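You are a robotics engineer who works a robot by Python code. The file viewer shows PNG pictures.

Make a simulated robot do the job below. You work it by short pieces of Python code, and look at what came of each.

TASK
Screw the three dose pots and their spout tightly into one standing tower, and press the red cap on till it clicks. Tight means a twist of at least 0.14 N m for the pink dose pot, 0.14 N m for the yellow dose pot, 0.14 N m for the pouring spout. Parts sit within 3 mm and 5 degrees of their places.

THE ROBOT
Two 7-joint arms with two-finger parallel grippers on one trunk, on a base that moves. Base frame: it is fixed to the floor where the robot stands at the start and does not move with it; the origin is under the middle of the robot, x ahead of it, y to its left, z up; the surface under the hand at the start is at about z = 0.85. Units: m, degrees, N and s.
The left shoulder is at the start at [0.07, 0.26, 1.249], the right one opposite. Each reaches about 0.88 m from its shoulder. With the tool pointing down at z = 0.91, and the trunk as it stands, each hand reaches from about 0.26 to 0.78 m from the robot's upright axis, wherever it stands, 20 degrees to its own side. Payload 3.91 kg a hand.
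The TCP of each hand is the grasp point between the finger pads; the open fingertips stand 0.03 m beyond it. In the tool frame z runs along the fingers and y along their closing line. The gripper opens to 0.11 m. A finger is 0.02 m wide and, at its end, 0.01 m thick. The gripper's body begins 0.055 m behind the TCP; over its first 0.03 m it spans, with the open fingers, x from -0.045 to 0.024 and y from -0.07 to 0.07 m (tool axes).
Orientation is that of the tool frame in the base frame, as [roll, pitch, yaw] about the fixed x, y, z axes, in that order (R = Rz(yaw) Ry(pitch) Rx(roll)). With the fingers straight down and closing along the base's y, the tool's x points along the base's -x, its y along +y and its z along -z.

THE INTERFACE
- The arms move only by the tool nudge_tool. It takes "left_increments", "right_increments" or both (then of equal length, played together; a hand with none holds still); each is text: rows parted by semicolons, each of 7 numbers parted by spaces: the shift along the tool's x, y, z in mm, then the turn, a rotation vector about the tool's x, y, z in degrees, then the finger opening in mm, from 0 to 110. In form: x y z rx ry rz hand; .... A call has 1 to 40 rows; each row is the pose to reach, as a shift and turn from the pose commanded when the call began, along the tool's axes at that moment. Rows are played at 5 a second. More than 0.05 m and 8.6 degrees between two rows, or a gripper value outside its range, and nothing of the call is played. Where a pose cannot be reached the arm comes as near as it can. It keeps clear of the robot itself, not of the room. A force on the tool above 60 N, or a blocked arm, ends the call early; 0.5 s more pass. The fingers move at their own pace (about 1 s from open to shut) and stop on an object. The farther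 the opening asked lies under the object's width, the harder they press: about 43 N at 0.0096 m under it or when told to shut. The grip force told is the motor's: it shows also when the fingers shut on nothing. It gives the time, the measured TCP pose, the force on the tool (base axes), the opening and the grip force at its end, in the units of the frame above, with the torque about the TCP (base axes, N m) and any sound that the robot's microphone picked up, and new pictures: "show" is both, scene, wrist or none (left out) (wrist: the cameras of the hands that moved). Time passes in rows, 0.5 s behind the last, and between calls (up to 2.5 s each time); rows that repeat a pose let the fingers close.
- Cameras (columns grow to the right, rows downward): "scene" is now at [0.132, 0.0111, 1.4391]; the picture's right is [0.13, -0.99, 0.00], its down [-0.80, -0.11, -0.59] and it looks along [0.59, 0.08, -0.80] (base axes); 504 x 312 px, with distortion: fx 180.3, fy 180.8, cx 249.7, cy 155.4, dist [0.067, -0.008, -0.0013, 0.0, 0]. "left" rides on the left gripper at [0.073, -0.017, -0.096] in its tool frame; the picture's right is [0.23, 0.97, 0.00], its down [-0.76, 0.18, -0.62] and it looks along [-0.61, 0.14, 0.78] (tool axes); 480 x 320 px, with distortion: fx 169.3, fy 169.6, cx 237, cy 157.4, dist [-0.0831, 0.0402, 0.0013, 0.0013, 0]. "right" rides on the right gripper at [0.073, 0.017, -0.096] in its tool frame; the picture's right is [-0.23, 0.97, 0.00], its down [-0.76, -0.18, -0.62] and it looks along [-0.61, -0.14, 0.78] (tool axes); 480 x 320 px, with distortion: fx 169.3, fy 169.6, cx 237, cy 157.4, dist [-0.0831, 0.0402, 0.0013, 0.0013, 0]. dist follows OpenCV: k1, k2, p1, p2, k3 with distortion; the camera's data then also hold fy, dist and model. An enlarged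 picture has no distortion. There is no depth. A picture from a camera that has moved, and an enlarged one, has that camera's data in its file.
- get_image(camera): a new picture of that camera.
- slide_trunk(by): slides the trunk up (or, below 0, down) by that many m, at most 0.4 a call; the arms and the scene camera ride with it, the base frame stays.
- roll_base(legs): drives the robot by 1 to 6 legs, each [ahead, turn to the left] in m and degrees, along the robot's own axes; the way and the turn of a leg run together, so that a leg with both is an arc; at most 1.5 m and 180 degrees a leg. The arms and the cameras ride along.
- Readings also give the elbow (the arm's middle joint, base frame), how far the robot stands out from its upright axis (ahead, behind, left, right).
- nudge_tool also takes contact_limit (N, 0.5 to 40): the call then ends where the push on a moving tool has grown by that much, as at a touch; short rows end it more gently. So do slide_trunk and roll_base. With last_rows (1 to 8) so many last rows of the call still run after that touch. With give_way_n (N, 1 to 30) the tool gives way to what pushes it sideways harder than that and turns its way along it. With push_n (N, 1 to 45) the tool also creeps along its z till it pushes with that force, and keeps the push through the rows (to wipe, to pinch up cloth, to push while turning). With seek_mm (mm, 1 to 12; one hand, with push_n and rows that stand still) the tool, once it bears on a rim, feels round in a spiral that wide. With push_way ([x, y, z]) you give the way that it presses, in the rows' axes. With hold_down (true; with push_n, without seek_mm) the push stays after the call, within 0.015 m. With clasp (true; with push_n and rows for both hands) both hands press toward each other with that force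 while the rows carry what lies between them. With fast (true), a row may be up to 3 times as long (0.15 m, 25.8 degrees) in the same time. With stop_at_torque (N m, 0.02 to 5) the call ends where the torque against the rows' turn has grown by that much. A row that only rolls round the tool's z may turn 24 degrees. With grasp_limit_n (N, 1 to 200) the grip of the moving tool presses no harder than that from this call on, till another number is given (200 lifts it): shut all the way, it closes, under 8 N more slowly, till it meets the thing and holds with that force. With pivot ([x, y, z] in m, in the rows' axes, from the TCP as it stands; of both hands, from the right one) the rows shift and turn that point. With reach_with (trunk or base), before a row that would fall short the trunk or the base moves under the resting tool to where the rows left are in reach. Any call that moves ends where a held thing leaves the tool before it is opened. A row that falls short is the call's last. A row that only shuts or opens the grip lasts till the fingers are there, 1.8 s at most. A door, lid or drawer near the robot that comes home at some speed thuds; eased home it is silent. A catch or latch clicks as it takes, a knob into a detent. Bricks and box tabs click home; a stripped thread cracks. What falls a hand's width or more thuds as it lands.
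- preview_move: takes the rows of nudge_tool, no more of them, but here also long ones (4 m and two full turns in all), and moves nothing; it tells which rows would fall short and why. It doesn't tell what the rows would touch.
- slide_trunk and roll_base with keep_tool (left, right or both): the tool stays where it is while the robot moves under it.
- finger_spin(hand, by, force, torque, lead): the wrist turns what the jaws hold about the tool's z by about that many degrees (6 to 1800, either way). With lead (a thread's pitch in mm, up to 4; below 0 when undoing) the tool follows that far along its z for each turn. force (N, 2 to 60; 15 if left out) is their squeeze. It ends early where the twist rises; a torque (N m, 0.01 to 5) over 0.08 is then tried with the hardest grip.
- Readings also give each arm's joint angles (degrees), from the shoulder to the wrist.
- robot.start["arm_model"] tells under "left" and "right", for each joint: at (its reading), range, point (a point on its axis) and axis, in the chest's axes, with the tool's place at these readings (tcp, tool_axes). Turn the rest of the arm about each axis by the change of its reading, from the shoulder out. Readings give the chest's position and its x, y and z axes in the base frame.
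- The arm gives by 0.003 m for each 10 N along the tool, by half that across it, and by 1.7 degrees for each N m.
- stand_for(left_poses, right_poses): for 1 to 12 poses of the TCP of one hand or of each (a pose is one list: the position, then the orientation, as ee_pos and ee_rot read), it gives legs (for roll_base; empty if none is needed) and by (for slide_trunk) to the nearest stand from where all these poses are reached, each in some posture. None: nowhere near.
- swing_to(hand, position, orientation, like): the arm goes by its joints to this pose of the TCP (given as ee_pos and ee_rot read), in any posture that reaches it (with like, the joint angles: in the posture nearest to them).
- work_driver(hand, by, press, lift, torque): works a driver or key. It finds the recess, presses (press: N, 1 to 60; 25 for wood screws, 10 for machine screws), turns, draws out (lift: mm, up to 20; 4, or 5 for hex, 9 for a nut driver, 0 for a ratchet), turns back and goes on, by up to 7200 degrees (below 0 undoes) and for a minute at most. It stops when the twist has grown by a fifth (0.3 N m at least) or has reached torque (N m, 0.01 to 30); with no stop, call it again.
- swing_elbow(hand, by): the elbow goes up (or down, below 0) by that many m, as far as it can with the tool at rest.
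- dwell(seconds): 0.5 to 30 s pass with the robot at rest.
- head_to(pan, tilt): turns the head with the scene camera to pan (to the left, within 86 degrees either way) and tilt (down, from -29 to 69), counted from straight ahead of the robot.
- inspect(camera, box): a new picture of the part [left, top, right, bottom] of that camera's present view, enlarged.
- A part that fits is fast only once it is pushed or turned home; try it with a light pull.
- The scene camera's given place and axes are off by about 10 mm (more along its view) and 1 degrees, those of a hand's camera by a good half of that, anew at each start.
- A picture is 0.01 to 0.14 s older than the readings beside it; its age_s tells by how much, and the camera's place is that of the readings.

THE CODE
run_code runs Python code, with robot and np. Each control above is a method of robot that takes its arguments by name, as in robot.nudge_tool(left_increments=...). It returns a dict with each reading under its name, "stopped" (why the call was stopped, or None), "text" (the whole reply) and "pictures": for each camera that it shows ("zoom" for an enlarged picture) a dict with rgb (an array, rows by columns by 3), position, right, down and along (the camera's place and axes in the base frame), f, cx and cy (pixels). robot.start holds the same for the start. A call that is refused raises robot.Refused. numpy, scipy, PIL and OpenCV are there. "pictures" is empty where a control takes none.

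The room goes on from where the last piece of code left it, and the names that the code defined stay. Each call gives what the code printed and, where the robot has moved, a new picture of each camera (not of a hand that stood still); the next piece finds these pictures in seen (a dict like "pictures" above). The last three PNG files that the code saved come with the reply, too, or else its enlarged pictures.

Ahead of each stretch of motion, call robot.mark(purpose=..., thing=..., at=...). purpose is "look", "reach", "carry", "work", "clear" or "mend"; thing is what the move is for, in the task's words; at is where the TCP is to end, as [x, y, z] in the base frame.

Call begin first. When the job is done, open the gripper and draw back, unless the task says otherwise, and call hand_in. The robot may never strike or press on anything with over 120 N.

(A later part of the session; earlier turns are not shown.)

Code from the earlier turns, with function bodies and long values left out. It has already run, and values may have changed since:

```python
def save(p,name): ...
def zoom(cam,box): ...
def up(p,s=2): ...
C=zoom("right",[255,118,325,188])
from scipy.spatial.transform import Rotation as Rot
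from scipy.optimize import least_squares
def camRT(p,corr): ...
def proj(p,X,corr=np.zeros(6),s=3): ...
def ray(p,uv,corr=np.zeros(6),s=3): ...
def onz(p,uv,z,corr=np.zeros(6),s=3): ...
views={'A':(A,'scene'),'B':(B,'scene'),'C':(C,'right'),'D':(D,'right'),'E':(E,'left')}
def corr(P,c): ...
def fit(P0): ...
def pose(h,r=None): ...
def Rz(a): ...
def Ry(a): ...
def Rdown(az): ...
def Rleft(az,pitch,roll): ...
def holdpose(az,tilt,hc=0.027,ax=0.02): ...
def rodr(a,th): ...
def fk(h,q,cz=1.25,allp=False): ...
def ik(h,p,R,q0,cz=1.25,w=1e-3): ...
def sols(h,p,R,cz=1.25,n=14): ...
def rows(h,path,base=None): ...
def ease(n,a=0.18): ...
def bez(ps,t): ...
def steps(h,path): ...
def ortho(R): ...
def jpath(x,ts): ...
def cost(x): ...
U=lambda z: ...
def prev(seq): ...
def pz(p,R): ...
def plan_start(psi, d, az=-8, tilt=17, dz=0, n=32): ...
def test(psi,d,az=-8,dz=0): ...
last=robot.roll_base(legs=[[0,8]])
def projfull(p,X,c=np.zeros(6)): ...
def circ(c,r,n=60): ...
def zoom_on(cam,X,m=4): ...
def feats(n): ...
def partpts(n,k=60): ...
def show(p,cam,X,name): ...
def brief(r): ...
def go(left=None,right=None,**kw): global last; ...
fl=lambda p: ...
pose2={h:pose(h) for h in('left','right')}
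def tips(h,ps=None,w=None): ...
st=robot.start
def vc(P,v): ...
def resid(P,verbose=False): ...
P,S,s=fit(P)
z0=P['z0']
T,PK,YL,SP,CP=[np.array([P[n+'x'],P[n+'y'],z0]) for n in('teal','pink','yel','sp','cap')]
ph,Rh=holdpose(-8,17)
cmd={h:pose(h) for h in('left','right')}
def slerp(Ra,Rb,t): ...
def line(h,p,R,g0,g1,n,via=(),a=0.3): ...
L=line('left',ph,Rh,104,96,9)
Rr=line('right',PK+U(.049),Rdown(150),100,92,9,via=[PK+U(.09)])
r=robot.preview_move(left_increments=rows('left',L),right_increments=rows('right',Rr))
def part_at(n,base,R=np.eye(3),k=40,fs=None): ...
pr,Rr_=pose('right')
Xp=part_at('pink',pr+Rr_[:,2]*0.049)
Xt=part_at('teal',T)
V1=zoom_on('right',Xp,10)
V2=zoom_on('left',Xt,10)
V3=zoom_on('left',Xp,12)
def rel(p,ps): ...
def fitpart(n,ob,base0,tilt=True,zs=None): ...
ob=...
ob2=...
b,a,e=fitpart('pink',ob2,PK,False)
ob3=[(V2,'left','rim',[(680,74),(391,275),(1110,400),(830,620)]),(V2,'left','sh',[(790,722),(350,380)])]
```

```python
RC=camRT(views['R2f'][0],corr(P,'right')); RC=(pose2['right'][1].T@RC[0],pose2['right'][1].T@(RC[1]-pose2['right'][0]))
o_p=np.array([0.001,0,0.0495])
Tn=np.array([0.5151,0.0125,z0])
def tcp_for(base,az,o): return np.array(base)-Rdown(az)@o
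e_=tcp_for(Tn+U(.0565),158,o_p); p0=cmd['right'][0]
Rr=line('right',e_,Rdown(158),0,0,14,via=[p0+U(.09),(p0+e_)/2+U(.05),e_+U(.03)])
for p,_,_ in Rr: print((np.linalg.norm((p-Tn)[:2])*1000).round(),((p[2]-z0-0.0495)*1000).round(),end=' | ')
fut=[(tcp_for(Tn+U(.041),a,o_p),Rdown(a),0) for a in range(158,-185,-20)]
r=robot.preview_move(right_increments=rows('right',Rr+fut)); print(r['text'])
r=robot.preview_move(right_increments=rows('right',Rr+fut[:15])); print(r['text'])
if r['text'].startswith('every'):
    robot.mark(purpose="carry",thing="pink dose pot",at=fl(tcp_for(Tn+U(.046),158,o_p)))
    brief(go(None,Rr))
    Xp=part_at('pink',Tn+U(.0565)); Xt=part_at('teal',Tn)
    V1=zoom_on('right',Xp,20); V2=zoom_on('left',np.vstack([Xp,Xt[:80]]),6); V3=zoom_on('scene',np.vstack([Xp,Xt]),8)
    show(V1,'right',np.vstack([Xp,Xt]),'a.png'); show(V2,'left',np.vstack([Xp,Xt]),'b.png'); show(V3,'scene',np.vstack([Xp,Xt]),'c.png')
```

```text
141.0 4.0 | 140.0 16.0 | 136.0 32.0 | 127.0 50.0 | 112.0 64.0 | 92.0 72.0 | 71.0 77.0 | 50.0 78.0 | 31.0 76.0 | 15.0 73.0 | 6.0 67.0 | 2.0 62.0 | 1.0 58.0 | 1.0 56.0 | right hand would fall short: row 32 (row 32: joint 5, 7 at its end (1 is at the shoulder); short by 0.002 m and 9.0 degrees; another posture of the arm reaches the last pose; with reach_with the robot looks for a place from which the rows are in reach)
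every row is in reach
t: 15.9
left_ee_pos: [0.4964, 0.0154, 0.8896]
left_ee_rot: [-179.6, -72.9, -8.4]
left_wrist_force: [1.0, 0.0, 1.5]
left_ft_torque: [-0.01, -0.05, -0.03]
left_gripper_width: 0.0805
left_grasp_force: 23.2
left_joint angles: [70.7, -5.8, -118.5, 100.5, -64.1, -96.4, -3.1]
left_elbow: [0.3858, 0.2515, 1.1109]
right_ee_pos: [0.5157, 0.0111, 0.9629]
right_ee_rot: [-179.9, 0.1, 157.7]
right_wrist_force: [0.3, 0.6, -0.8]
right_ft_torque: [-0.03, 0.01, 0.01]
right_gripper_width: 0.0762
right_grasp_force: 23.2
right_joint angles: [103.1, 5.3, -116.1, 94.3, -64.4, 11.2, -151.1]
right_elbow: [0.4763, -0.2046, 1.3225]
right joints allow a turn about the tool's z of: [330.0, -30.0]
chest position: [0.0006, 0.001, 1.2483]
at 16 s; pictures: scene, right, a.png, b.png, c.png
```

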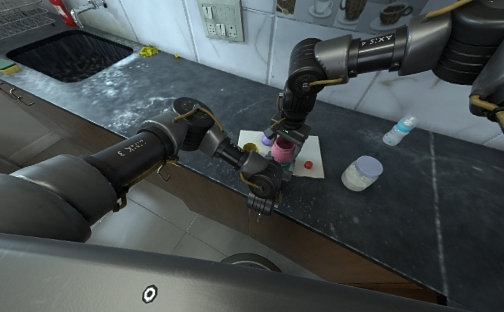

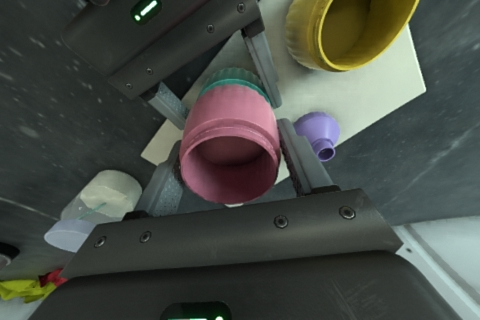

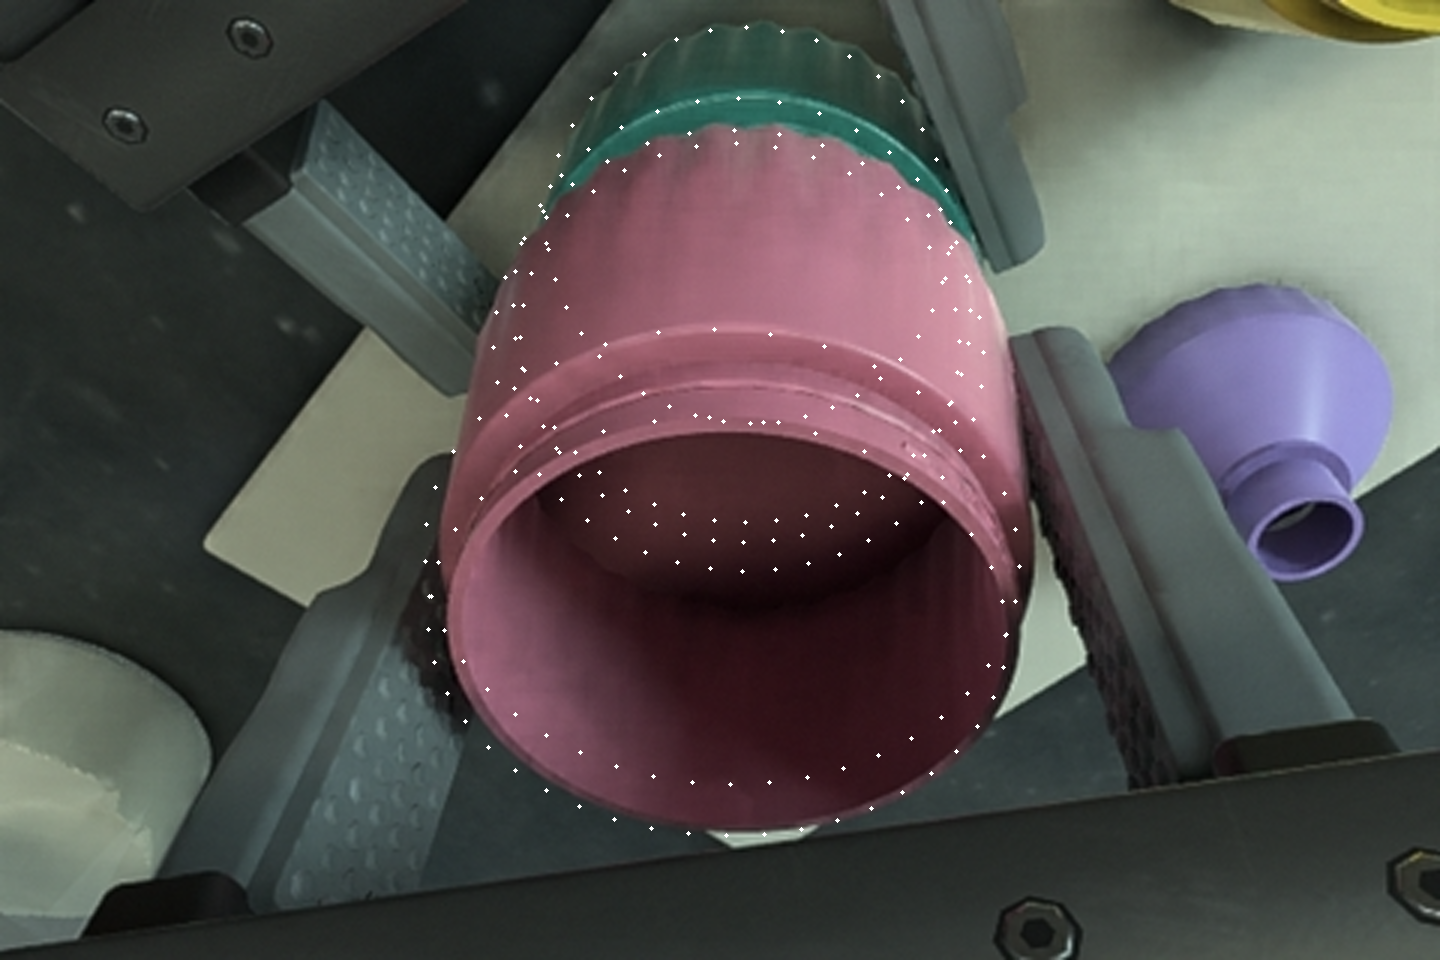

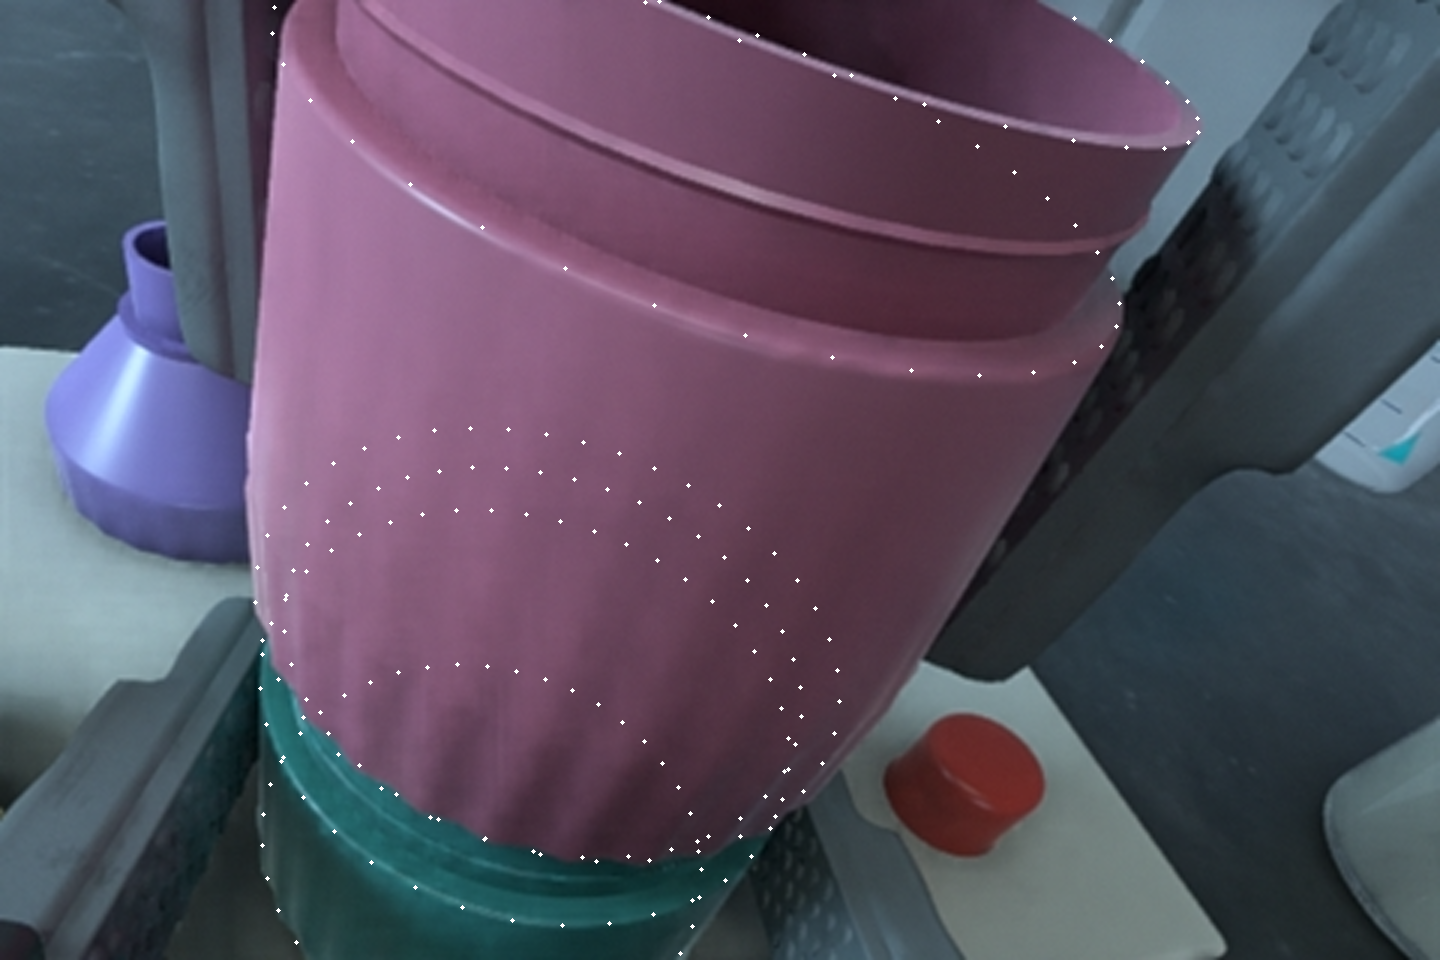

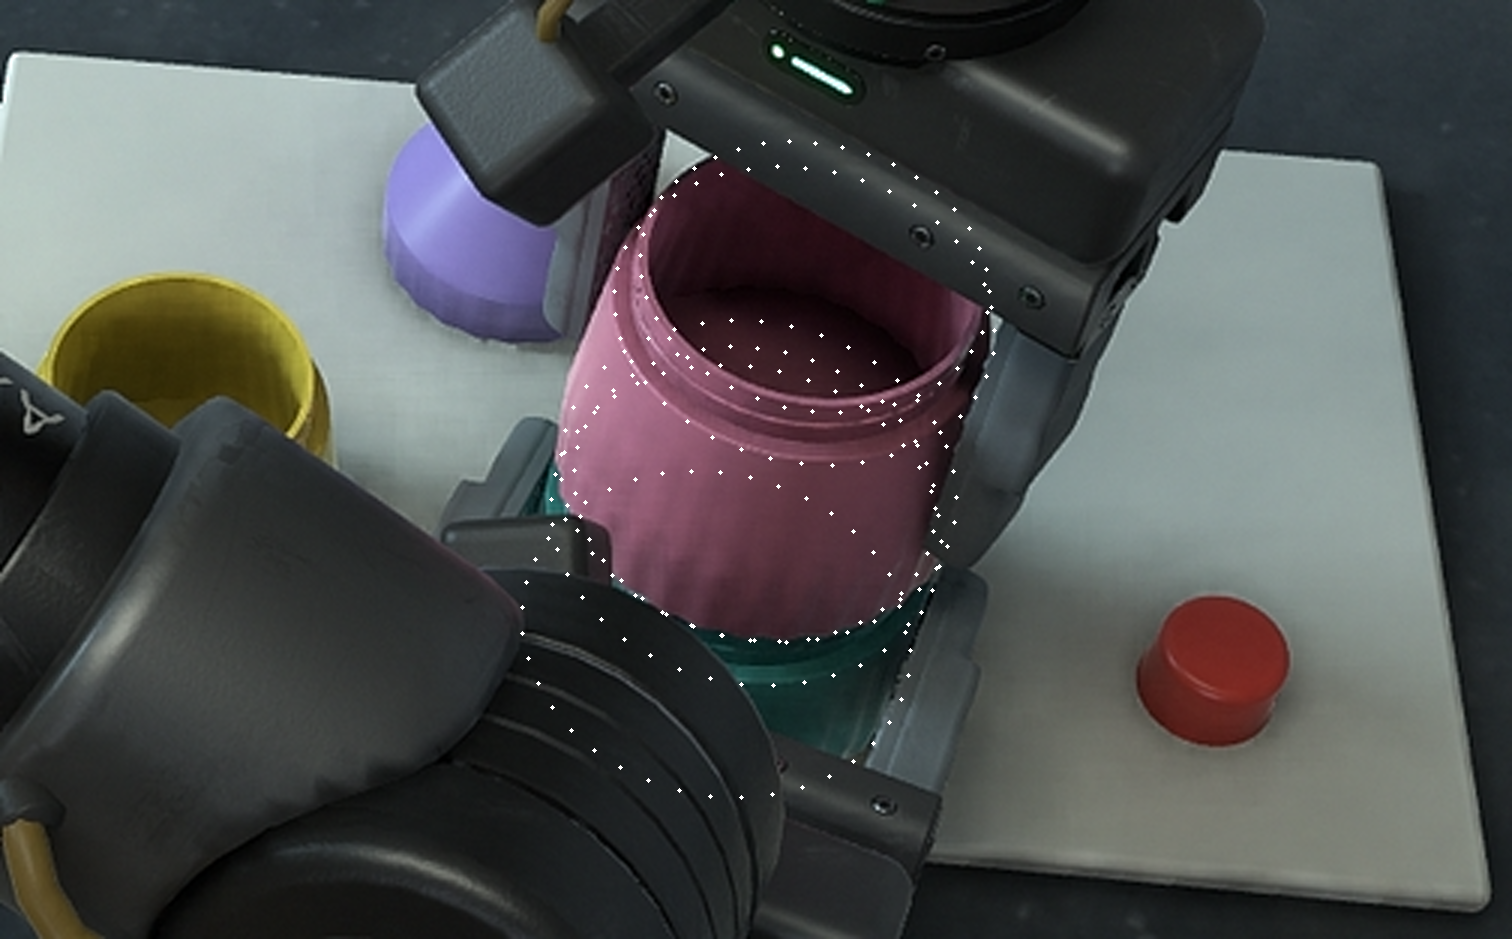

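```python
p0,R0=cmd['right']
brief(go(None,[(p0+U(-d/1000),R0,0) for d in(3,6,8,9.5,11,12,13,14,15,16)],contact_limit=3))
print('base h',pose('right')[0][2]-z0-0.0495)
hb=pose('right')[0][2]-z0-0.0495
Xp=part_at('pink',Tn+U(hb))
V2=zoom_on('left',np.vstack([Xp,Xt[:80]]),10); show(V2,'left',np.vstack([Xp,Xt]),'b.png')
```

```text
t: 17.8
left_ee_pos: [0.4963, 0.0151, 0.8895]
left_ee_rot: [179.9, -72.8, -8.0]
left_wrist_force: [0.6, -1.2, -0.3]
left_ft_torque: [-0.03, 0.0, 0.02]
left_gripper_width: 0.0805
left_grasp_force: 23.4
left_joint angles: [70.9, -5.9, -118.7, 100.5, -64.1, -96.2, -2.9]
left_elbow: [0.3875, 0.2503, 1.1141]
right_ee_pos: [0.5172, 0.0126, 0.9522]
right_ee_rot: [-180.0, 0.1, 157.7]
right_wrist_force: [0.0, 0.2, 0.3]
right_ft_torque: [0.03, -0.01, 0.0]
right_gripper_width: 0.0762
right_grasp_force: 23.1
right_joint angles: [102.0, 5.1, -116.6, 93.8, -63.8, 10.3, -151.4]
right_elbow: [0.475, -0.2036, 1.3154]
right joints allow a turn about the tool's z of: [330.0, -30.0]
chest position: [0.0005, 0.0009, 1.2483]
stopped in row 7 (right hand): the force on the tool changed by as much as was asked; the commanded pose now lies on the row's line, as far along as the tool got
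base h 0.045639851175055854
at 18 s; pictures: scene, right, b.png
```

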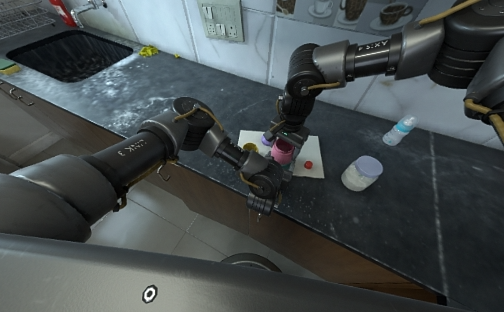

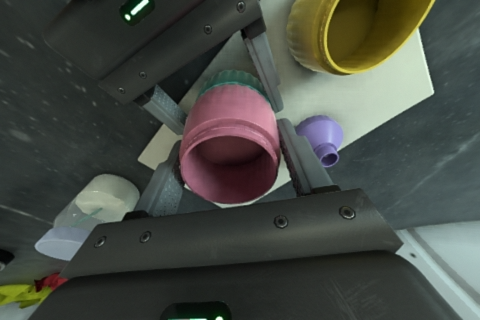

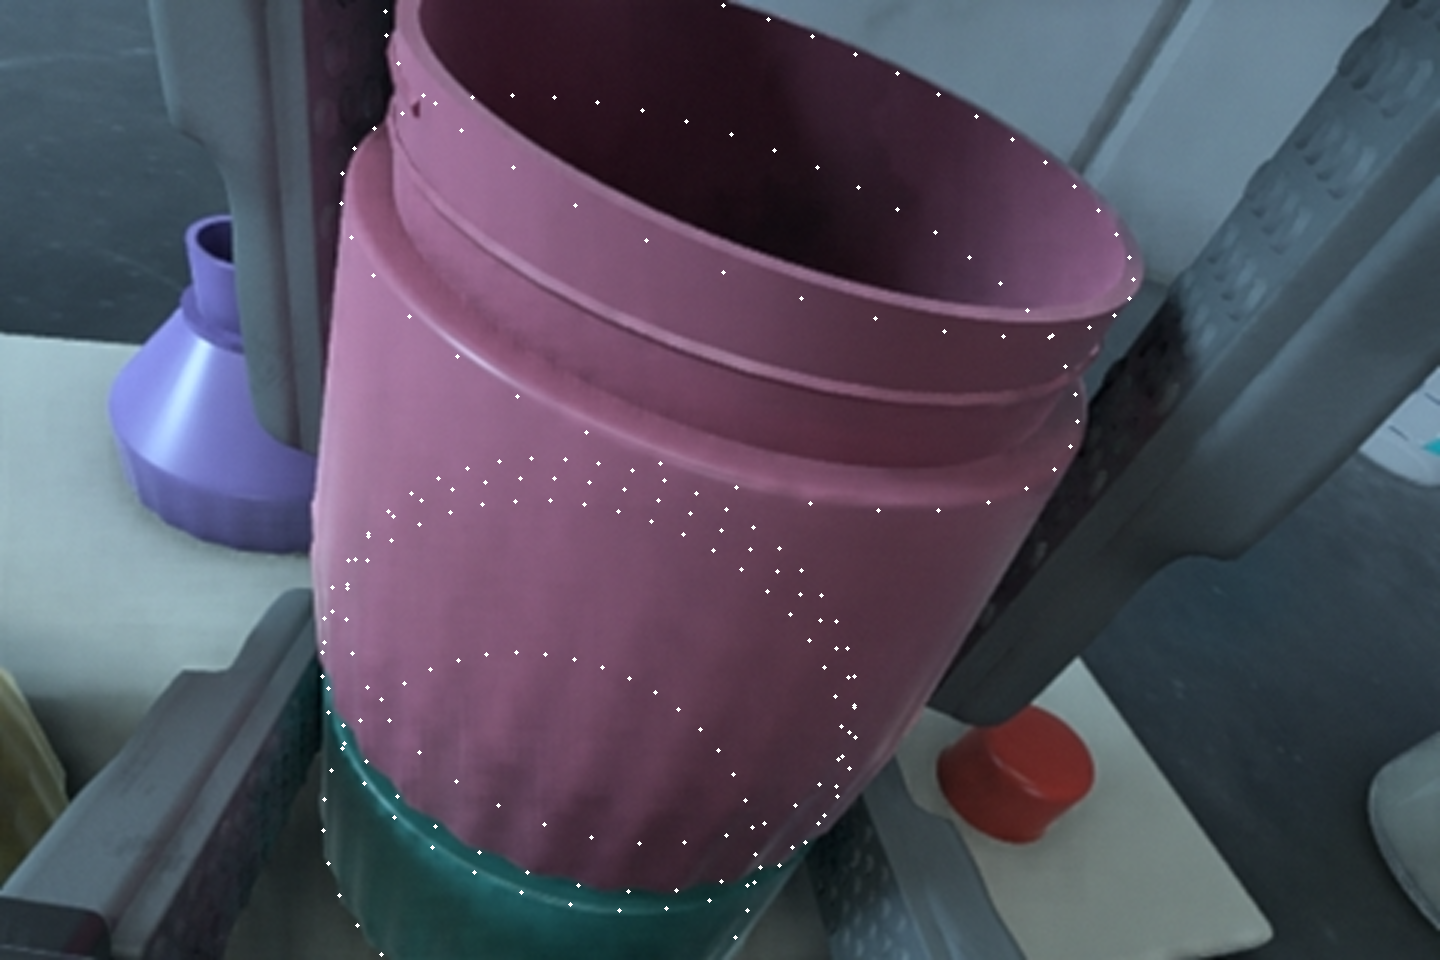

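```python
robot.mark(purpose="work",thing="pink dose pot",at=fl(Tn+U(.0905)))
def screw(angs,tq,push=4,piv=None,g=0,**kw):
    global last
    s='; '.join('0 0 0 0 0 %.2f %g'%(a,g) for a in angs)
    if piv is not None: kw['pivot']=piv
    last=robot.nudge_tool(right_increments=s,push_n=push,stop_at_torque=tq,**kw); cmd['right']=pose('right'); brief(last)
angs=np.cumsum([4,8,12]+[15]*11+[12,9,7]+[4.5]*23); print(len(angs),angs[-1])
try: screw(angs,0.2,piv=[0.0008,0,0])
except robot.Refused as e: print('refused',e)
hb=pose('right')[0][2]-z0-0.0495; print('base h',hb)
Xp=part_at('pink',Tn+U(.041))
V2=zoom_on('left',np.vstack([Xp,Xt[:80]]),10); show(V2,'left',np.vstack([Xp,Xt]),'b.png')
```

```text
40 320.5
t: 26.2
left_ee_pos: [0.4962, 0.0151, 0.8895]
left_ee_rot: [-179.8, -72.7, -8.2]
left_wrist_force: [-1.3, -1.2, -0.7]
left_ft_torque: [0.0, 0.02, -0.06]
left_gripper_width: 0.0805
left_grasp_force: 22.8
left_joint angles: [70.9, -5.9, -118.7, 100.5, -64.1, -96.1, -2.8]
left_elbow: [0.3875, 0.2503, 1.1141]
right_ee_pos: [0.5163, 0.0123, 0.95]
right_ee_rot: [179.9, 0.0, -162.9]
right_wrist_force: [0.5, 0.9, 3.2]
right_ft_torque: [-0.03, 0.0, 0.01]
right_gripper_width: 0.0762
right_grasp_force: 23.2
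right_joint angles: [88.7, 8.2, -94.8, 89.3, -84.9, -1.2, 162.0]
right_elbow: [0.4853, -0.221, 1.2386]
right joints allow a turn about the tool's z of: [10.0, -350.0]
chest position: [0.0004, 0.0009, 1.2483]
base h 0.04343985117505576
at 26 s; pictures: scene, right, b.png
```

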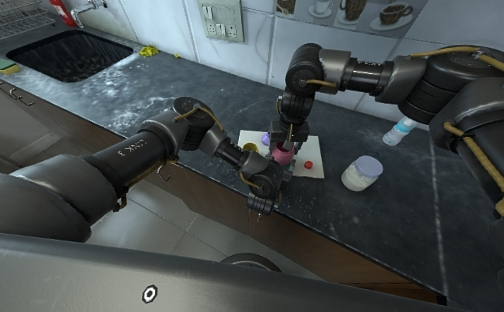

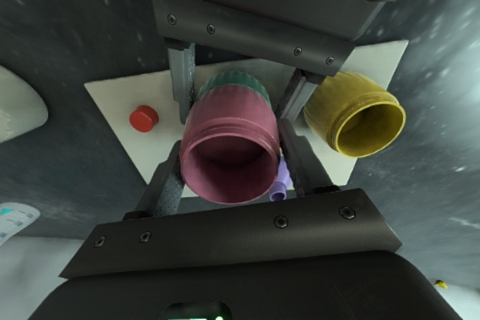

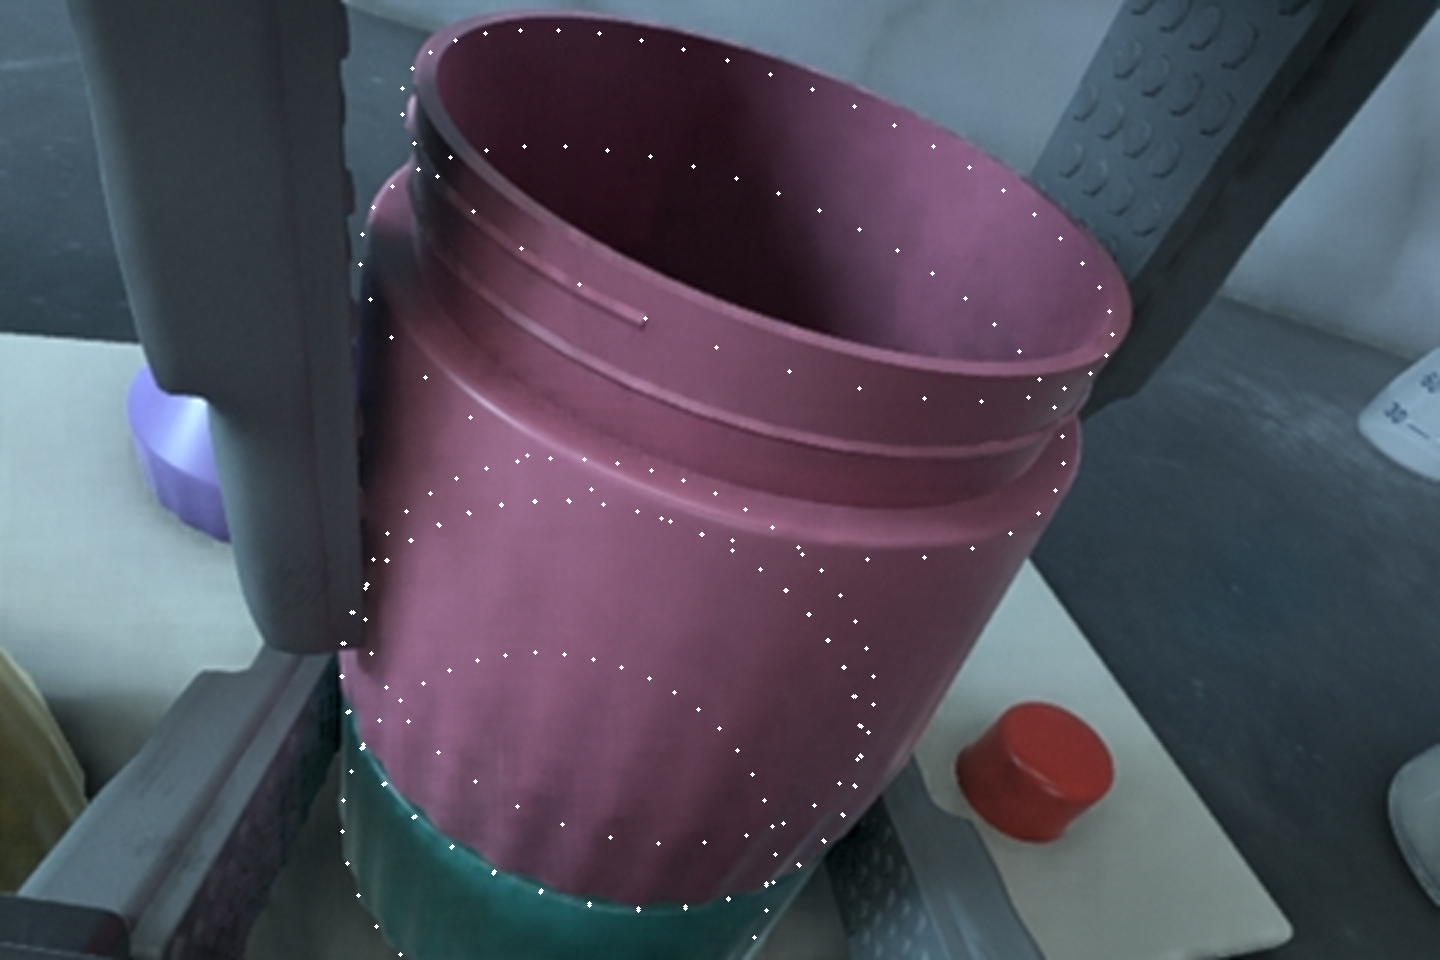

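```python
def windback(back,gopen,dz=-0.8,close=True):
    global last
    n=int(np.ceil(back/23.5)); 
    s=['0 0 %.2f 0 0 0 %g'%(dz,gopen)]*2+['0 0 %.2f 0 0 %.2f %g'%(dz,-back*(i+1)/n,gopen) for i in range(n)]
    if close: s+=['0 0 %.2f 0 0 %.2f %g'%(dz,-back,gopen),'0 0 %.2f 0 0 %.2f 0'%(dz,-back)]
    s='; '.join(s); t=robot.preview_move(right_increments=s)['text']; print(t)
    assert t.startswith('every')
    last=robot.nudge_tool(right_increments=s); cmd['right']=pose('right'); brief(last)
windback(210,84)
if not last['stopped']:
    screw(np.cumsum([3]+[5.2]*39),0.2)
hb=pose('right')[0][2]-z0-0.0495; print('base h',hb)
V2=zoom_on('left',np.vstack([Xp,Xt[:80]]),10); show(V2,'left',np.vstack([Xp,Xt]),'b.png')
```

```text
every row is in reach
t: 30.0
left_ee_pos: [0.4966, 0.0151, 0.8897]
left_ee_rot: [-179.6, -72.7, -8.5]
left_wrist_force: [0.6, -1.1, 0.2]
left_mean force: [0.32, -0.04, 0.36]
left_ft_torque: [0.08, 0.04, 0.01]
left_gripper_width: 0.0805
left_grasp_force: 23.0
left_joint angles: [70.9, -6.0, -118.7, 100.3, -64.1, -96.2, -2.9]
left_elbow: [0.3862, 0.2513, 1.1121]
right_ee_pos: [0.5161, 0.0125, 0.9496]
right_ee_rot: [-180.0, 0.0, 47.3]
right_wrist_force: [-1.2, 2.2, 0.1]
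right_mean force: [-0.66, 0.52, 0.13]
right_ft_torque: [0.08, 0.07, 0.01]
right_gripper_width: 0.0768
right_grasp_force: 25.3
right_joint angles: [107.4, 1.5, -127.4, 95.2, -52.0, 14.2, -36.5]
right_elbow: [0.4671, -0.183, 1.3447]
right joints allow a turn about the tool's z of: [220.0, -140.0]
chest position: [0.0005, 0.0011, 1.2488]
t: 35.7
left_ee_pos: [0.4988, 0.0151, 0.8899]
left_ee_rot: [179.8, -72.7, -7.7]
left_wrist_force: [-0.4, -1.8, -0.1]
left_ft_torque: [-0.01, -0.05, 0.22]
left_gripper_width: 0.0805
left_grasp_force: 23.1
left_joint angles: [71.0, -6.0, -118.9, 100.3, -64.0, -96.1, -2.6]
left_elbow: [0.386, 0.2492, 1.1139]
right_ee_pos: [0.5156, 0.0122, 0.9478]
right_ee_rot: [179.7, -0.2, -73.2]
right_wrist_force: [-0.2, 0.4, 1.3]
right_ft_torque: [-0.03, 0.0, -0.23]
right_gripper_width: 0.0766
right_grasp_force: 25.4
right_joint angles: [96.2, 6.7, -108.0, 91.6, -72.8, 5.9, 76.0]
right_elbow: [0.4821, -0.2104, 1.2824]
right joints allow a turn about the tool's z of: [100.0, -260.0]
chest position: [0.0005, 0.0007, 1.2487]
stopped in row 24 (right hand): the torque grew by the amount asked; the commanded pose is now the measured one
base h 0.04123985117505578
at 36 s; pictures: scene, right, b.png
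```

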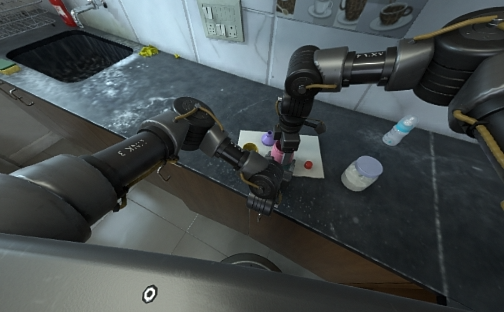

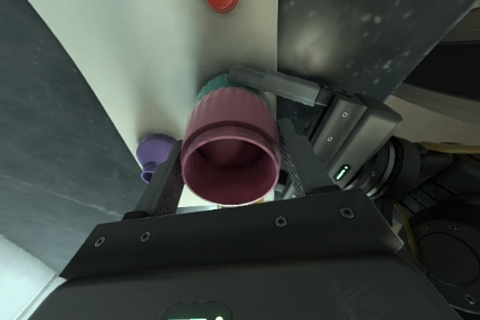

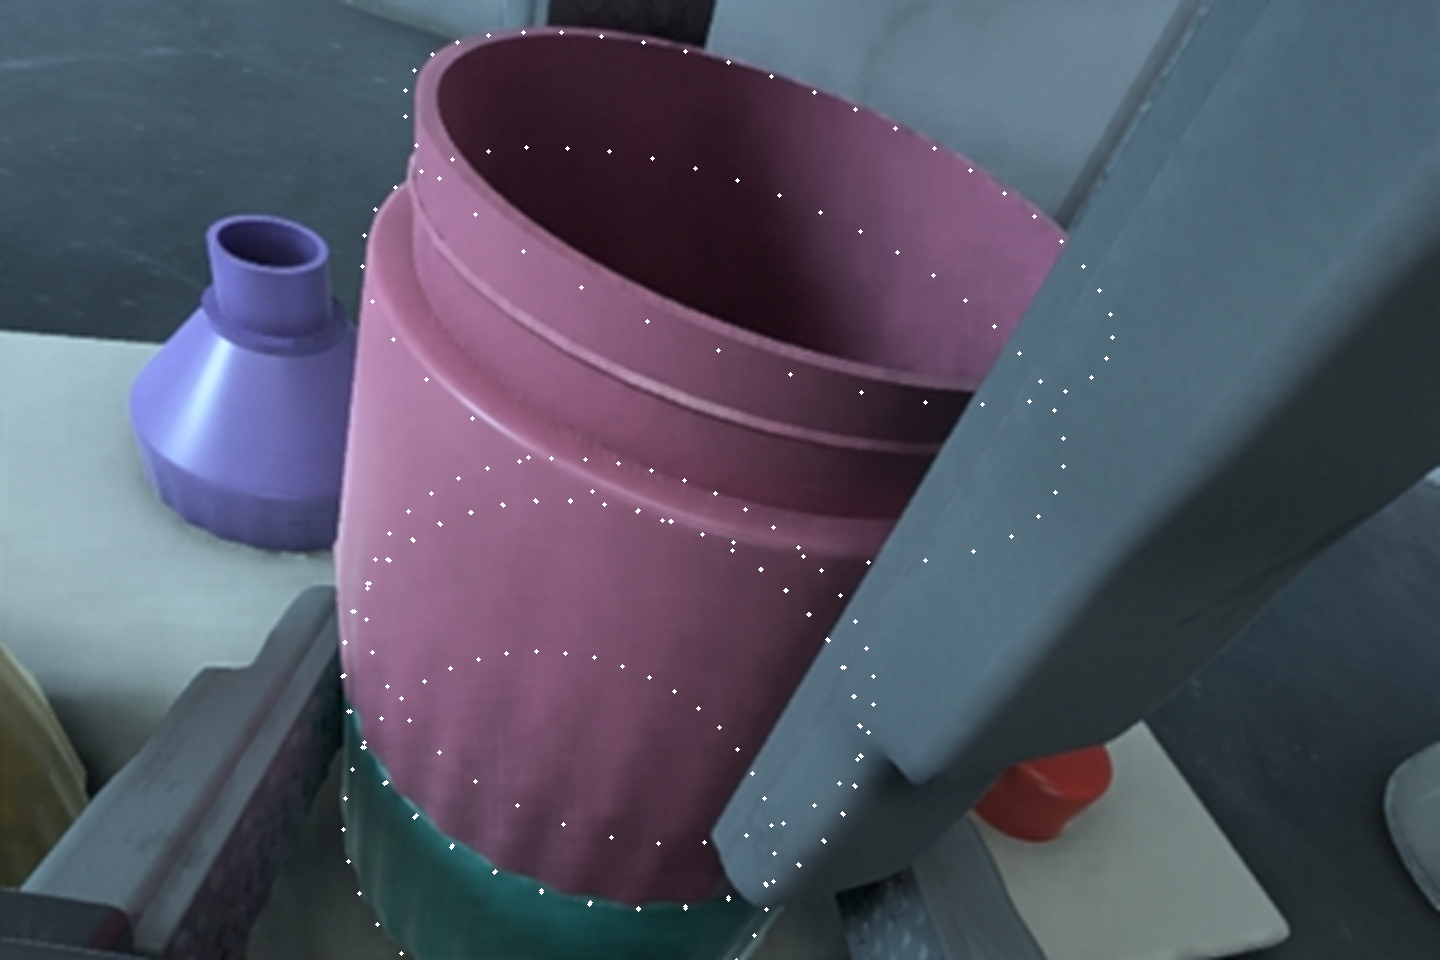

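```python
from scipy.interpolate import PchipInterpolator
def spline(keys,n,a=0.15):
    # keys: (time, pos, az, grip)
    t=np.array([k[0] for k in keys],float); f=PchipInterpolator(t/t[-1],np.array([[*k[1],k[2],k[3]] for k in keys]))
    return [(v[:3],Rdown(v[3]),max(0,v[4])) for v in f(ease(n,a))]
def azof(R): return np.degrees(np.arctan2(R[1,0],R[0,0]))
p0,R0=cmd['right']; a0=azof(R0); cmd['right']=(p0,Rdown(a0))
keys=[(0,p0,a0,88),(5,p0+U(.045),a0+28,88),(9,Tn+[0.008,0.022,.16],a0+62,88),(14,YL+[0.008,-0.02,.155],a0+105,88),(18,YL+U(.11),60,88),(24,YL+U(.04),62,84)]
Rr=[(p0,Rdown(a0),88)]*2+spline(keys,29)
print(steps('right',Rr)); t=robot.preview_move(right_increments=rows('right',Rr))['text']; print(t)
if t.startswith('every') and steps('right',Rr)[1]<8.6:
    robot.mark(purpose="reach",thing="yellow dose pot",at=fl(YL+U(.04)))
    brief(go(None,Rr))
    Xy=part_at('yel',YL)
    V1=zoom_on('right',Xy,12); show(V1,'right',Xy,'a.png')
    V2=zoom_on('left',np.vstack([Xp,Xt[:80]]),10); show(V2,'left',np.vstack([Xp,Xt]),'b.png')
```

```text
[0.0177 8.7957]
every row is in reach
at 36 s; pictures: scene
```

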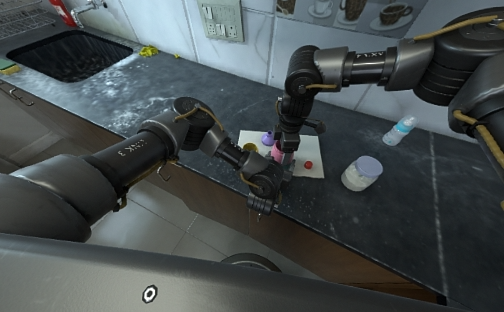

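```python
Rr=[(p0,Rdown(a0),88)]*2+spline(keys,31)
print(steps('right',Rr)); t=robot.preview_move(right_increments=rows('right',Rr))['text']; print(t)
if t.startswith('every') and steps('right',Rr)[1]<8.6:
    robot.mark(purpose="reach",thing="yellow dose pot",at=fl(YL+U(.04)))
    brief(go(None,Rr))
    Xy=part_at('yel',YL)
    V1=zoom_on('right',Xy,30); show(V1,'right',np.vstack([Xy,tips('right')]),'a.png')
    V2=zoom_on('left',np.vstack([Xp,Xt[:80]]),10); show(V2,'left',np.vstack([Xp,Xt]),'b.png')
print(YL)
```

```text
[0.0167 8.2115]
every row is in reach
t: 42.9
left_ee_pos: [0.4986, 0.0156, 0.8899]
left_ee_rot: [-179.9, -72.8, -8.3]
left_wrist_force: [-0.1, 0.6, 0.9]
left_ft_torque: [-0.01, 0.02, 0.02]
left_gripper_width: 0.0805
left_grasp_force: 23.4
left_joint angles: [71.3, -6.2, -119.6, 100.4, -63.9, -95.8, -2.1]
left_elbow: [0.3864, 0.25, 1.1142]
right_ee_pos: [0.4989, 0.1276, 0.896]
right_ee_rot: [-179.9, 0.5, 62.3]
right_wrist_force: [-0.4, 0.5, 0.1]
right_ft_torque: [-0.01, 0.02, -0.01]
right_gripper_width: 0.0847
right_grasp_force: 0.1
right_joint angles: [95.0, -14.5, -121.2, 71.8, -60.5, 14.6, -55.7]
right_elbow: [0.4461, -0.0782, 1.2644]
right joints allow a turn about the tool's z of: [240.0, -130.0]
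chest position: [0.0005, -0.0008, 1.2511]
[0.49969492 0.12828682 0.85706015]
at 43 s; pictures: scene, right, a.png, b.png
```

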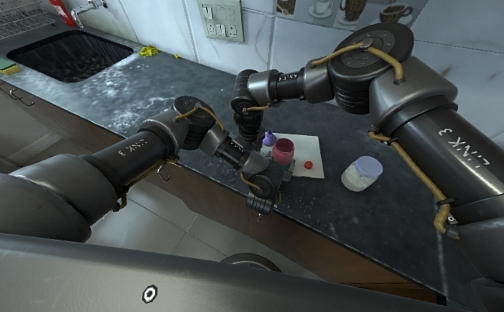

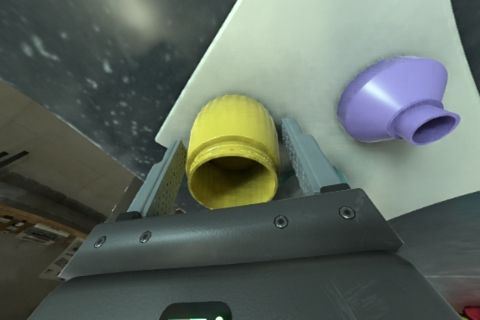

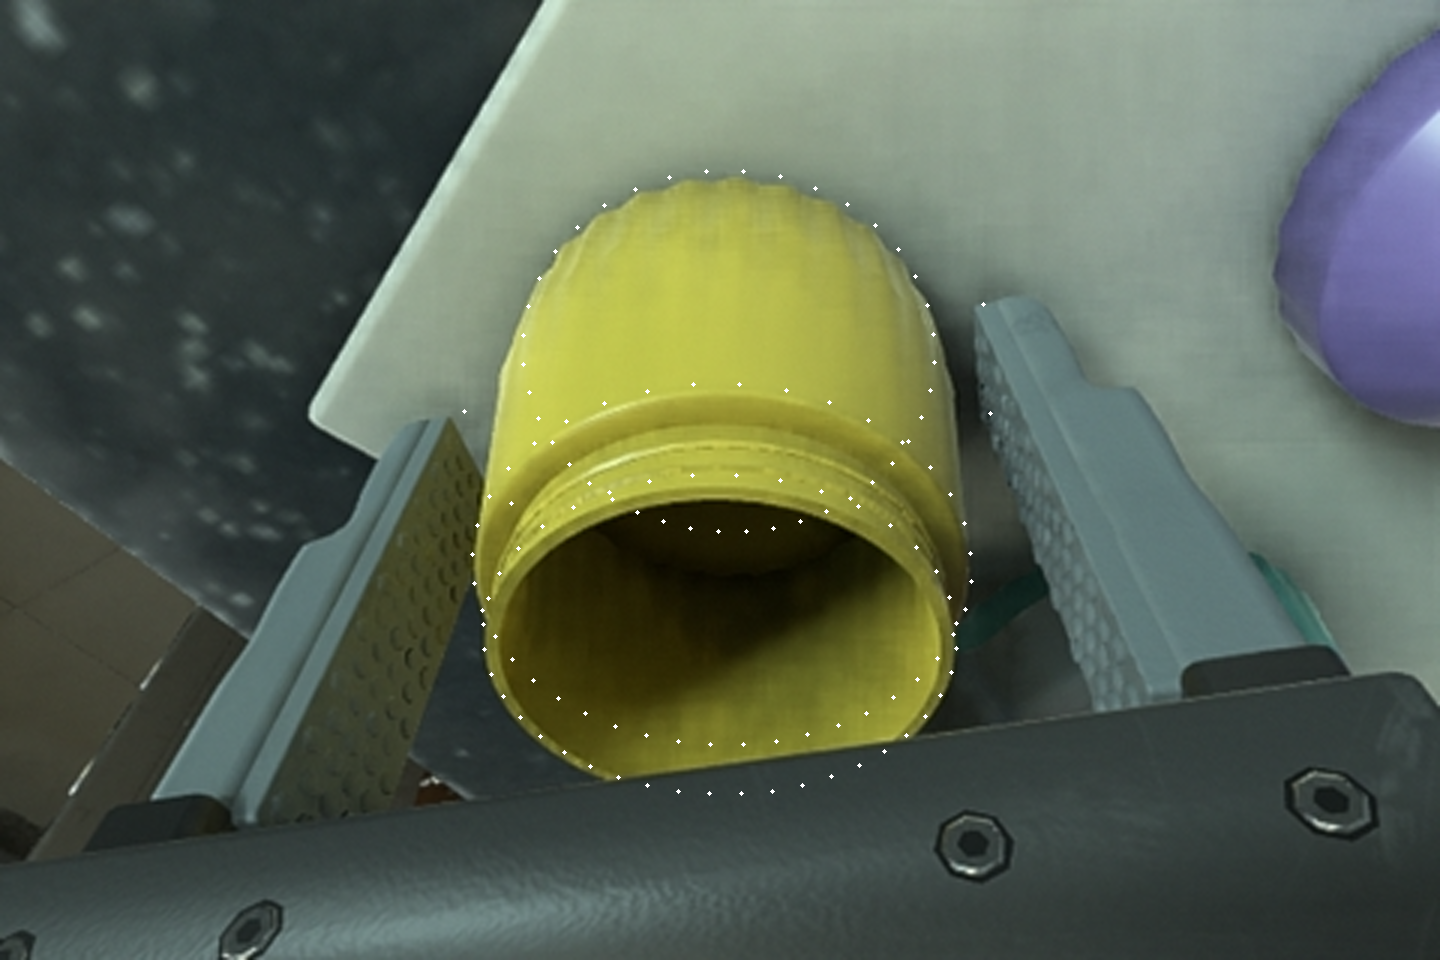

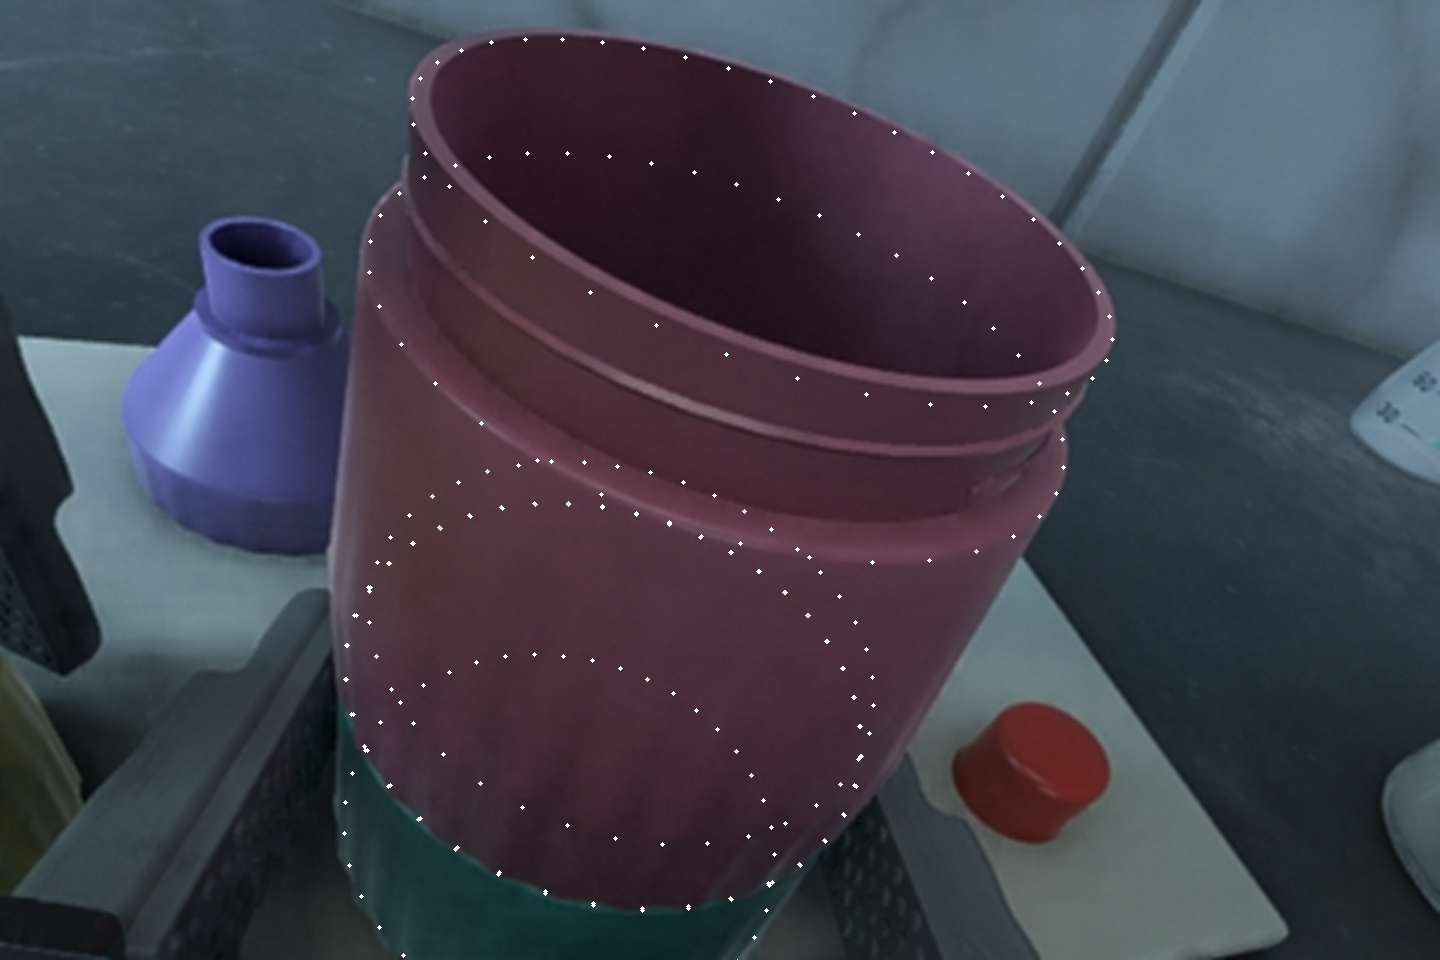

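```python
for i in range(6): P['none'+str(i)]=0.
def virt(V,ps):
    R=ps[1]@RC[0]; d=dict(V); d.update(position=ps[0]+ps[1]@RC[1],right=R[:,0],down=R[:,1],along=R[:,2]); return d
Vv=virt(V1,cmd['right'])
ob=[(Vv,'none','rim',[(720,486),(485,648),(955,640),(560,754),(915,731)]),(Vv,'none','sh',[(720,392),(475,565),(969,565)]),(Vv,'none','bot',[(728,177),(640,194),(825,200)])]
b,a,e=fitpart('yel',ob,YL,False); o_y=cmd['right'][1].T@(b-cmd['right'][0]); print(b,a,e,(o_y*1000).round(1))
print(fitpart('pink',[(V2,'left','rim',[(540,29),(409,95),(1116,325),(975,394)]),(V2,'left','sh',[(900,563),(1068,450)])],Tn+U(.041),False))
Xs=part_at('sp',SP); Vs=zoom_on('right',Xs,8); show(Vs,'right',Xs,'b.png'); ps_Vs=cmd['right']
if np.abs(o_y[:2]).max()<0.002:
    brief(go(None,[(*cmd['right'],0)],grasp_limit_n=25))
    V1=zoom_on('right',Xy,30); show(virt(V1,cmd['right']),'none',part_at('yel',cmd['right'][0]+U(-.04)),'a.png')
```

```text
[0.50125033 0.1274021  0.85812362] [ 0. -0.] [-0.6  0.  -0.1 -0.2 -0.1 -0.1 -0.1 -0.1  0.3  0.2  0.2  0.  -0.   0. ] [-0.1  1.8 38.9]
(array([0.5147103 , 0.01275293, 0.89882105]), array([-0.,  0.]), array([-0.1, -0.1, -0.1, -0.6,  0.6, -0. , -0. ,  0. ,  0. ]))
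t: 44.2
left_ee_pos: [0.4986, 0.0155, 0.8899]
left_ee_rot: [-179.9, -72.8, -8.3]
left_wrist_force: [0.0, 1.2, -0.1]
left_mean force: [-0.05, 0.0, 1.2]
left_ft_torque: [-0.03, -0.04, 0.01]
left_gripper_width: 0.0805
left_grasp_force: 22.9
left_joint angles: [71.3, -6.2, -119.6, 100.4, -63.9, -95.8, -2.1]
left_elbow: [0.3864, 0.25, 1.1142]
right_ee_pos: [0.4991, 0.129, 0.8961]
right_ee_rot: [-179.9, 0.4, 62.8]
right_wrist_force: [0.6, 0.0, 0.4]
right_mean force: [0.05, -0.01, 0.06]
right_ft_torque: [-0.03, 0.0, -0.01]
right_gripper_width: 0.0698
right_grasp_force: 24.4
right_joint angles: [95.0, -14.4, -121.4, 71.7, -60.4, 14.7, -56.2]
right_elbow: [0.4461, -0.0782, 1.2644]
right joints allow a turn about the tool's z of: [240.0, -130.0]
chest position: [0.0004, -0.0008, 1.251]
at 44 s; pictures: scene, right, b.png, a.png
```

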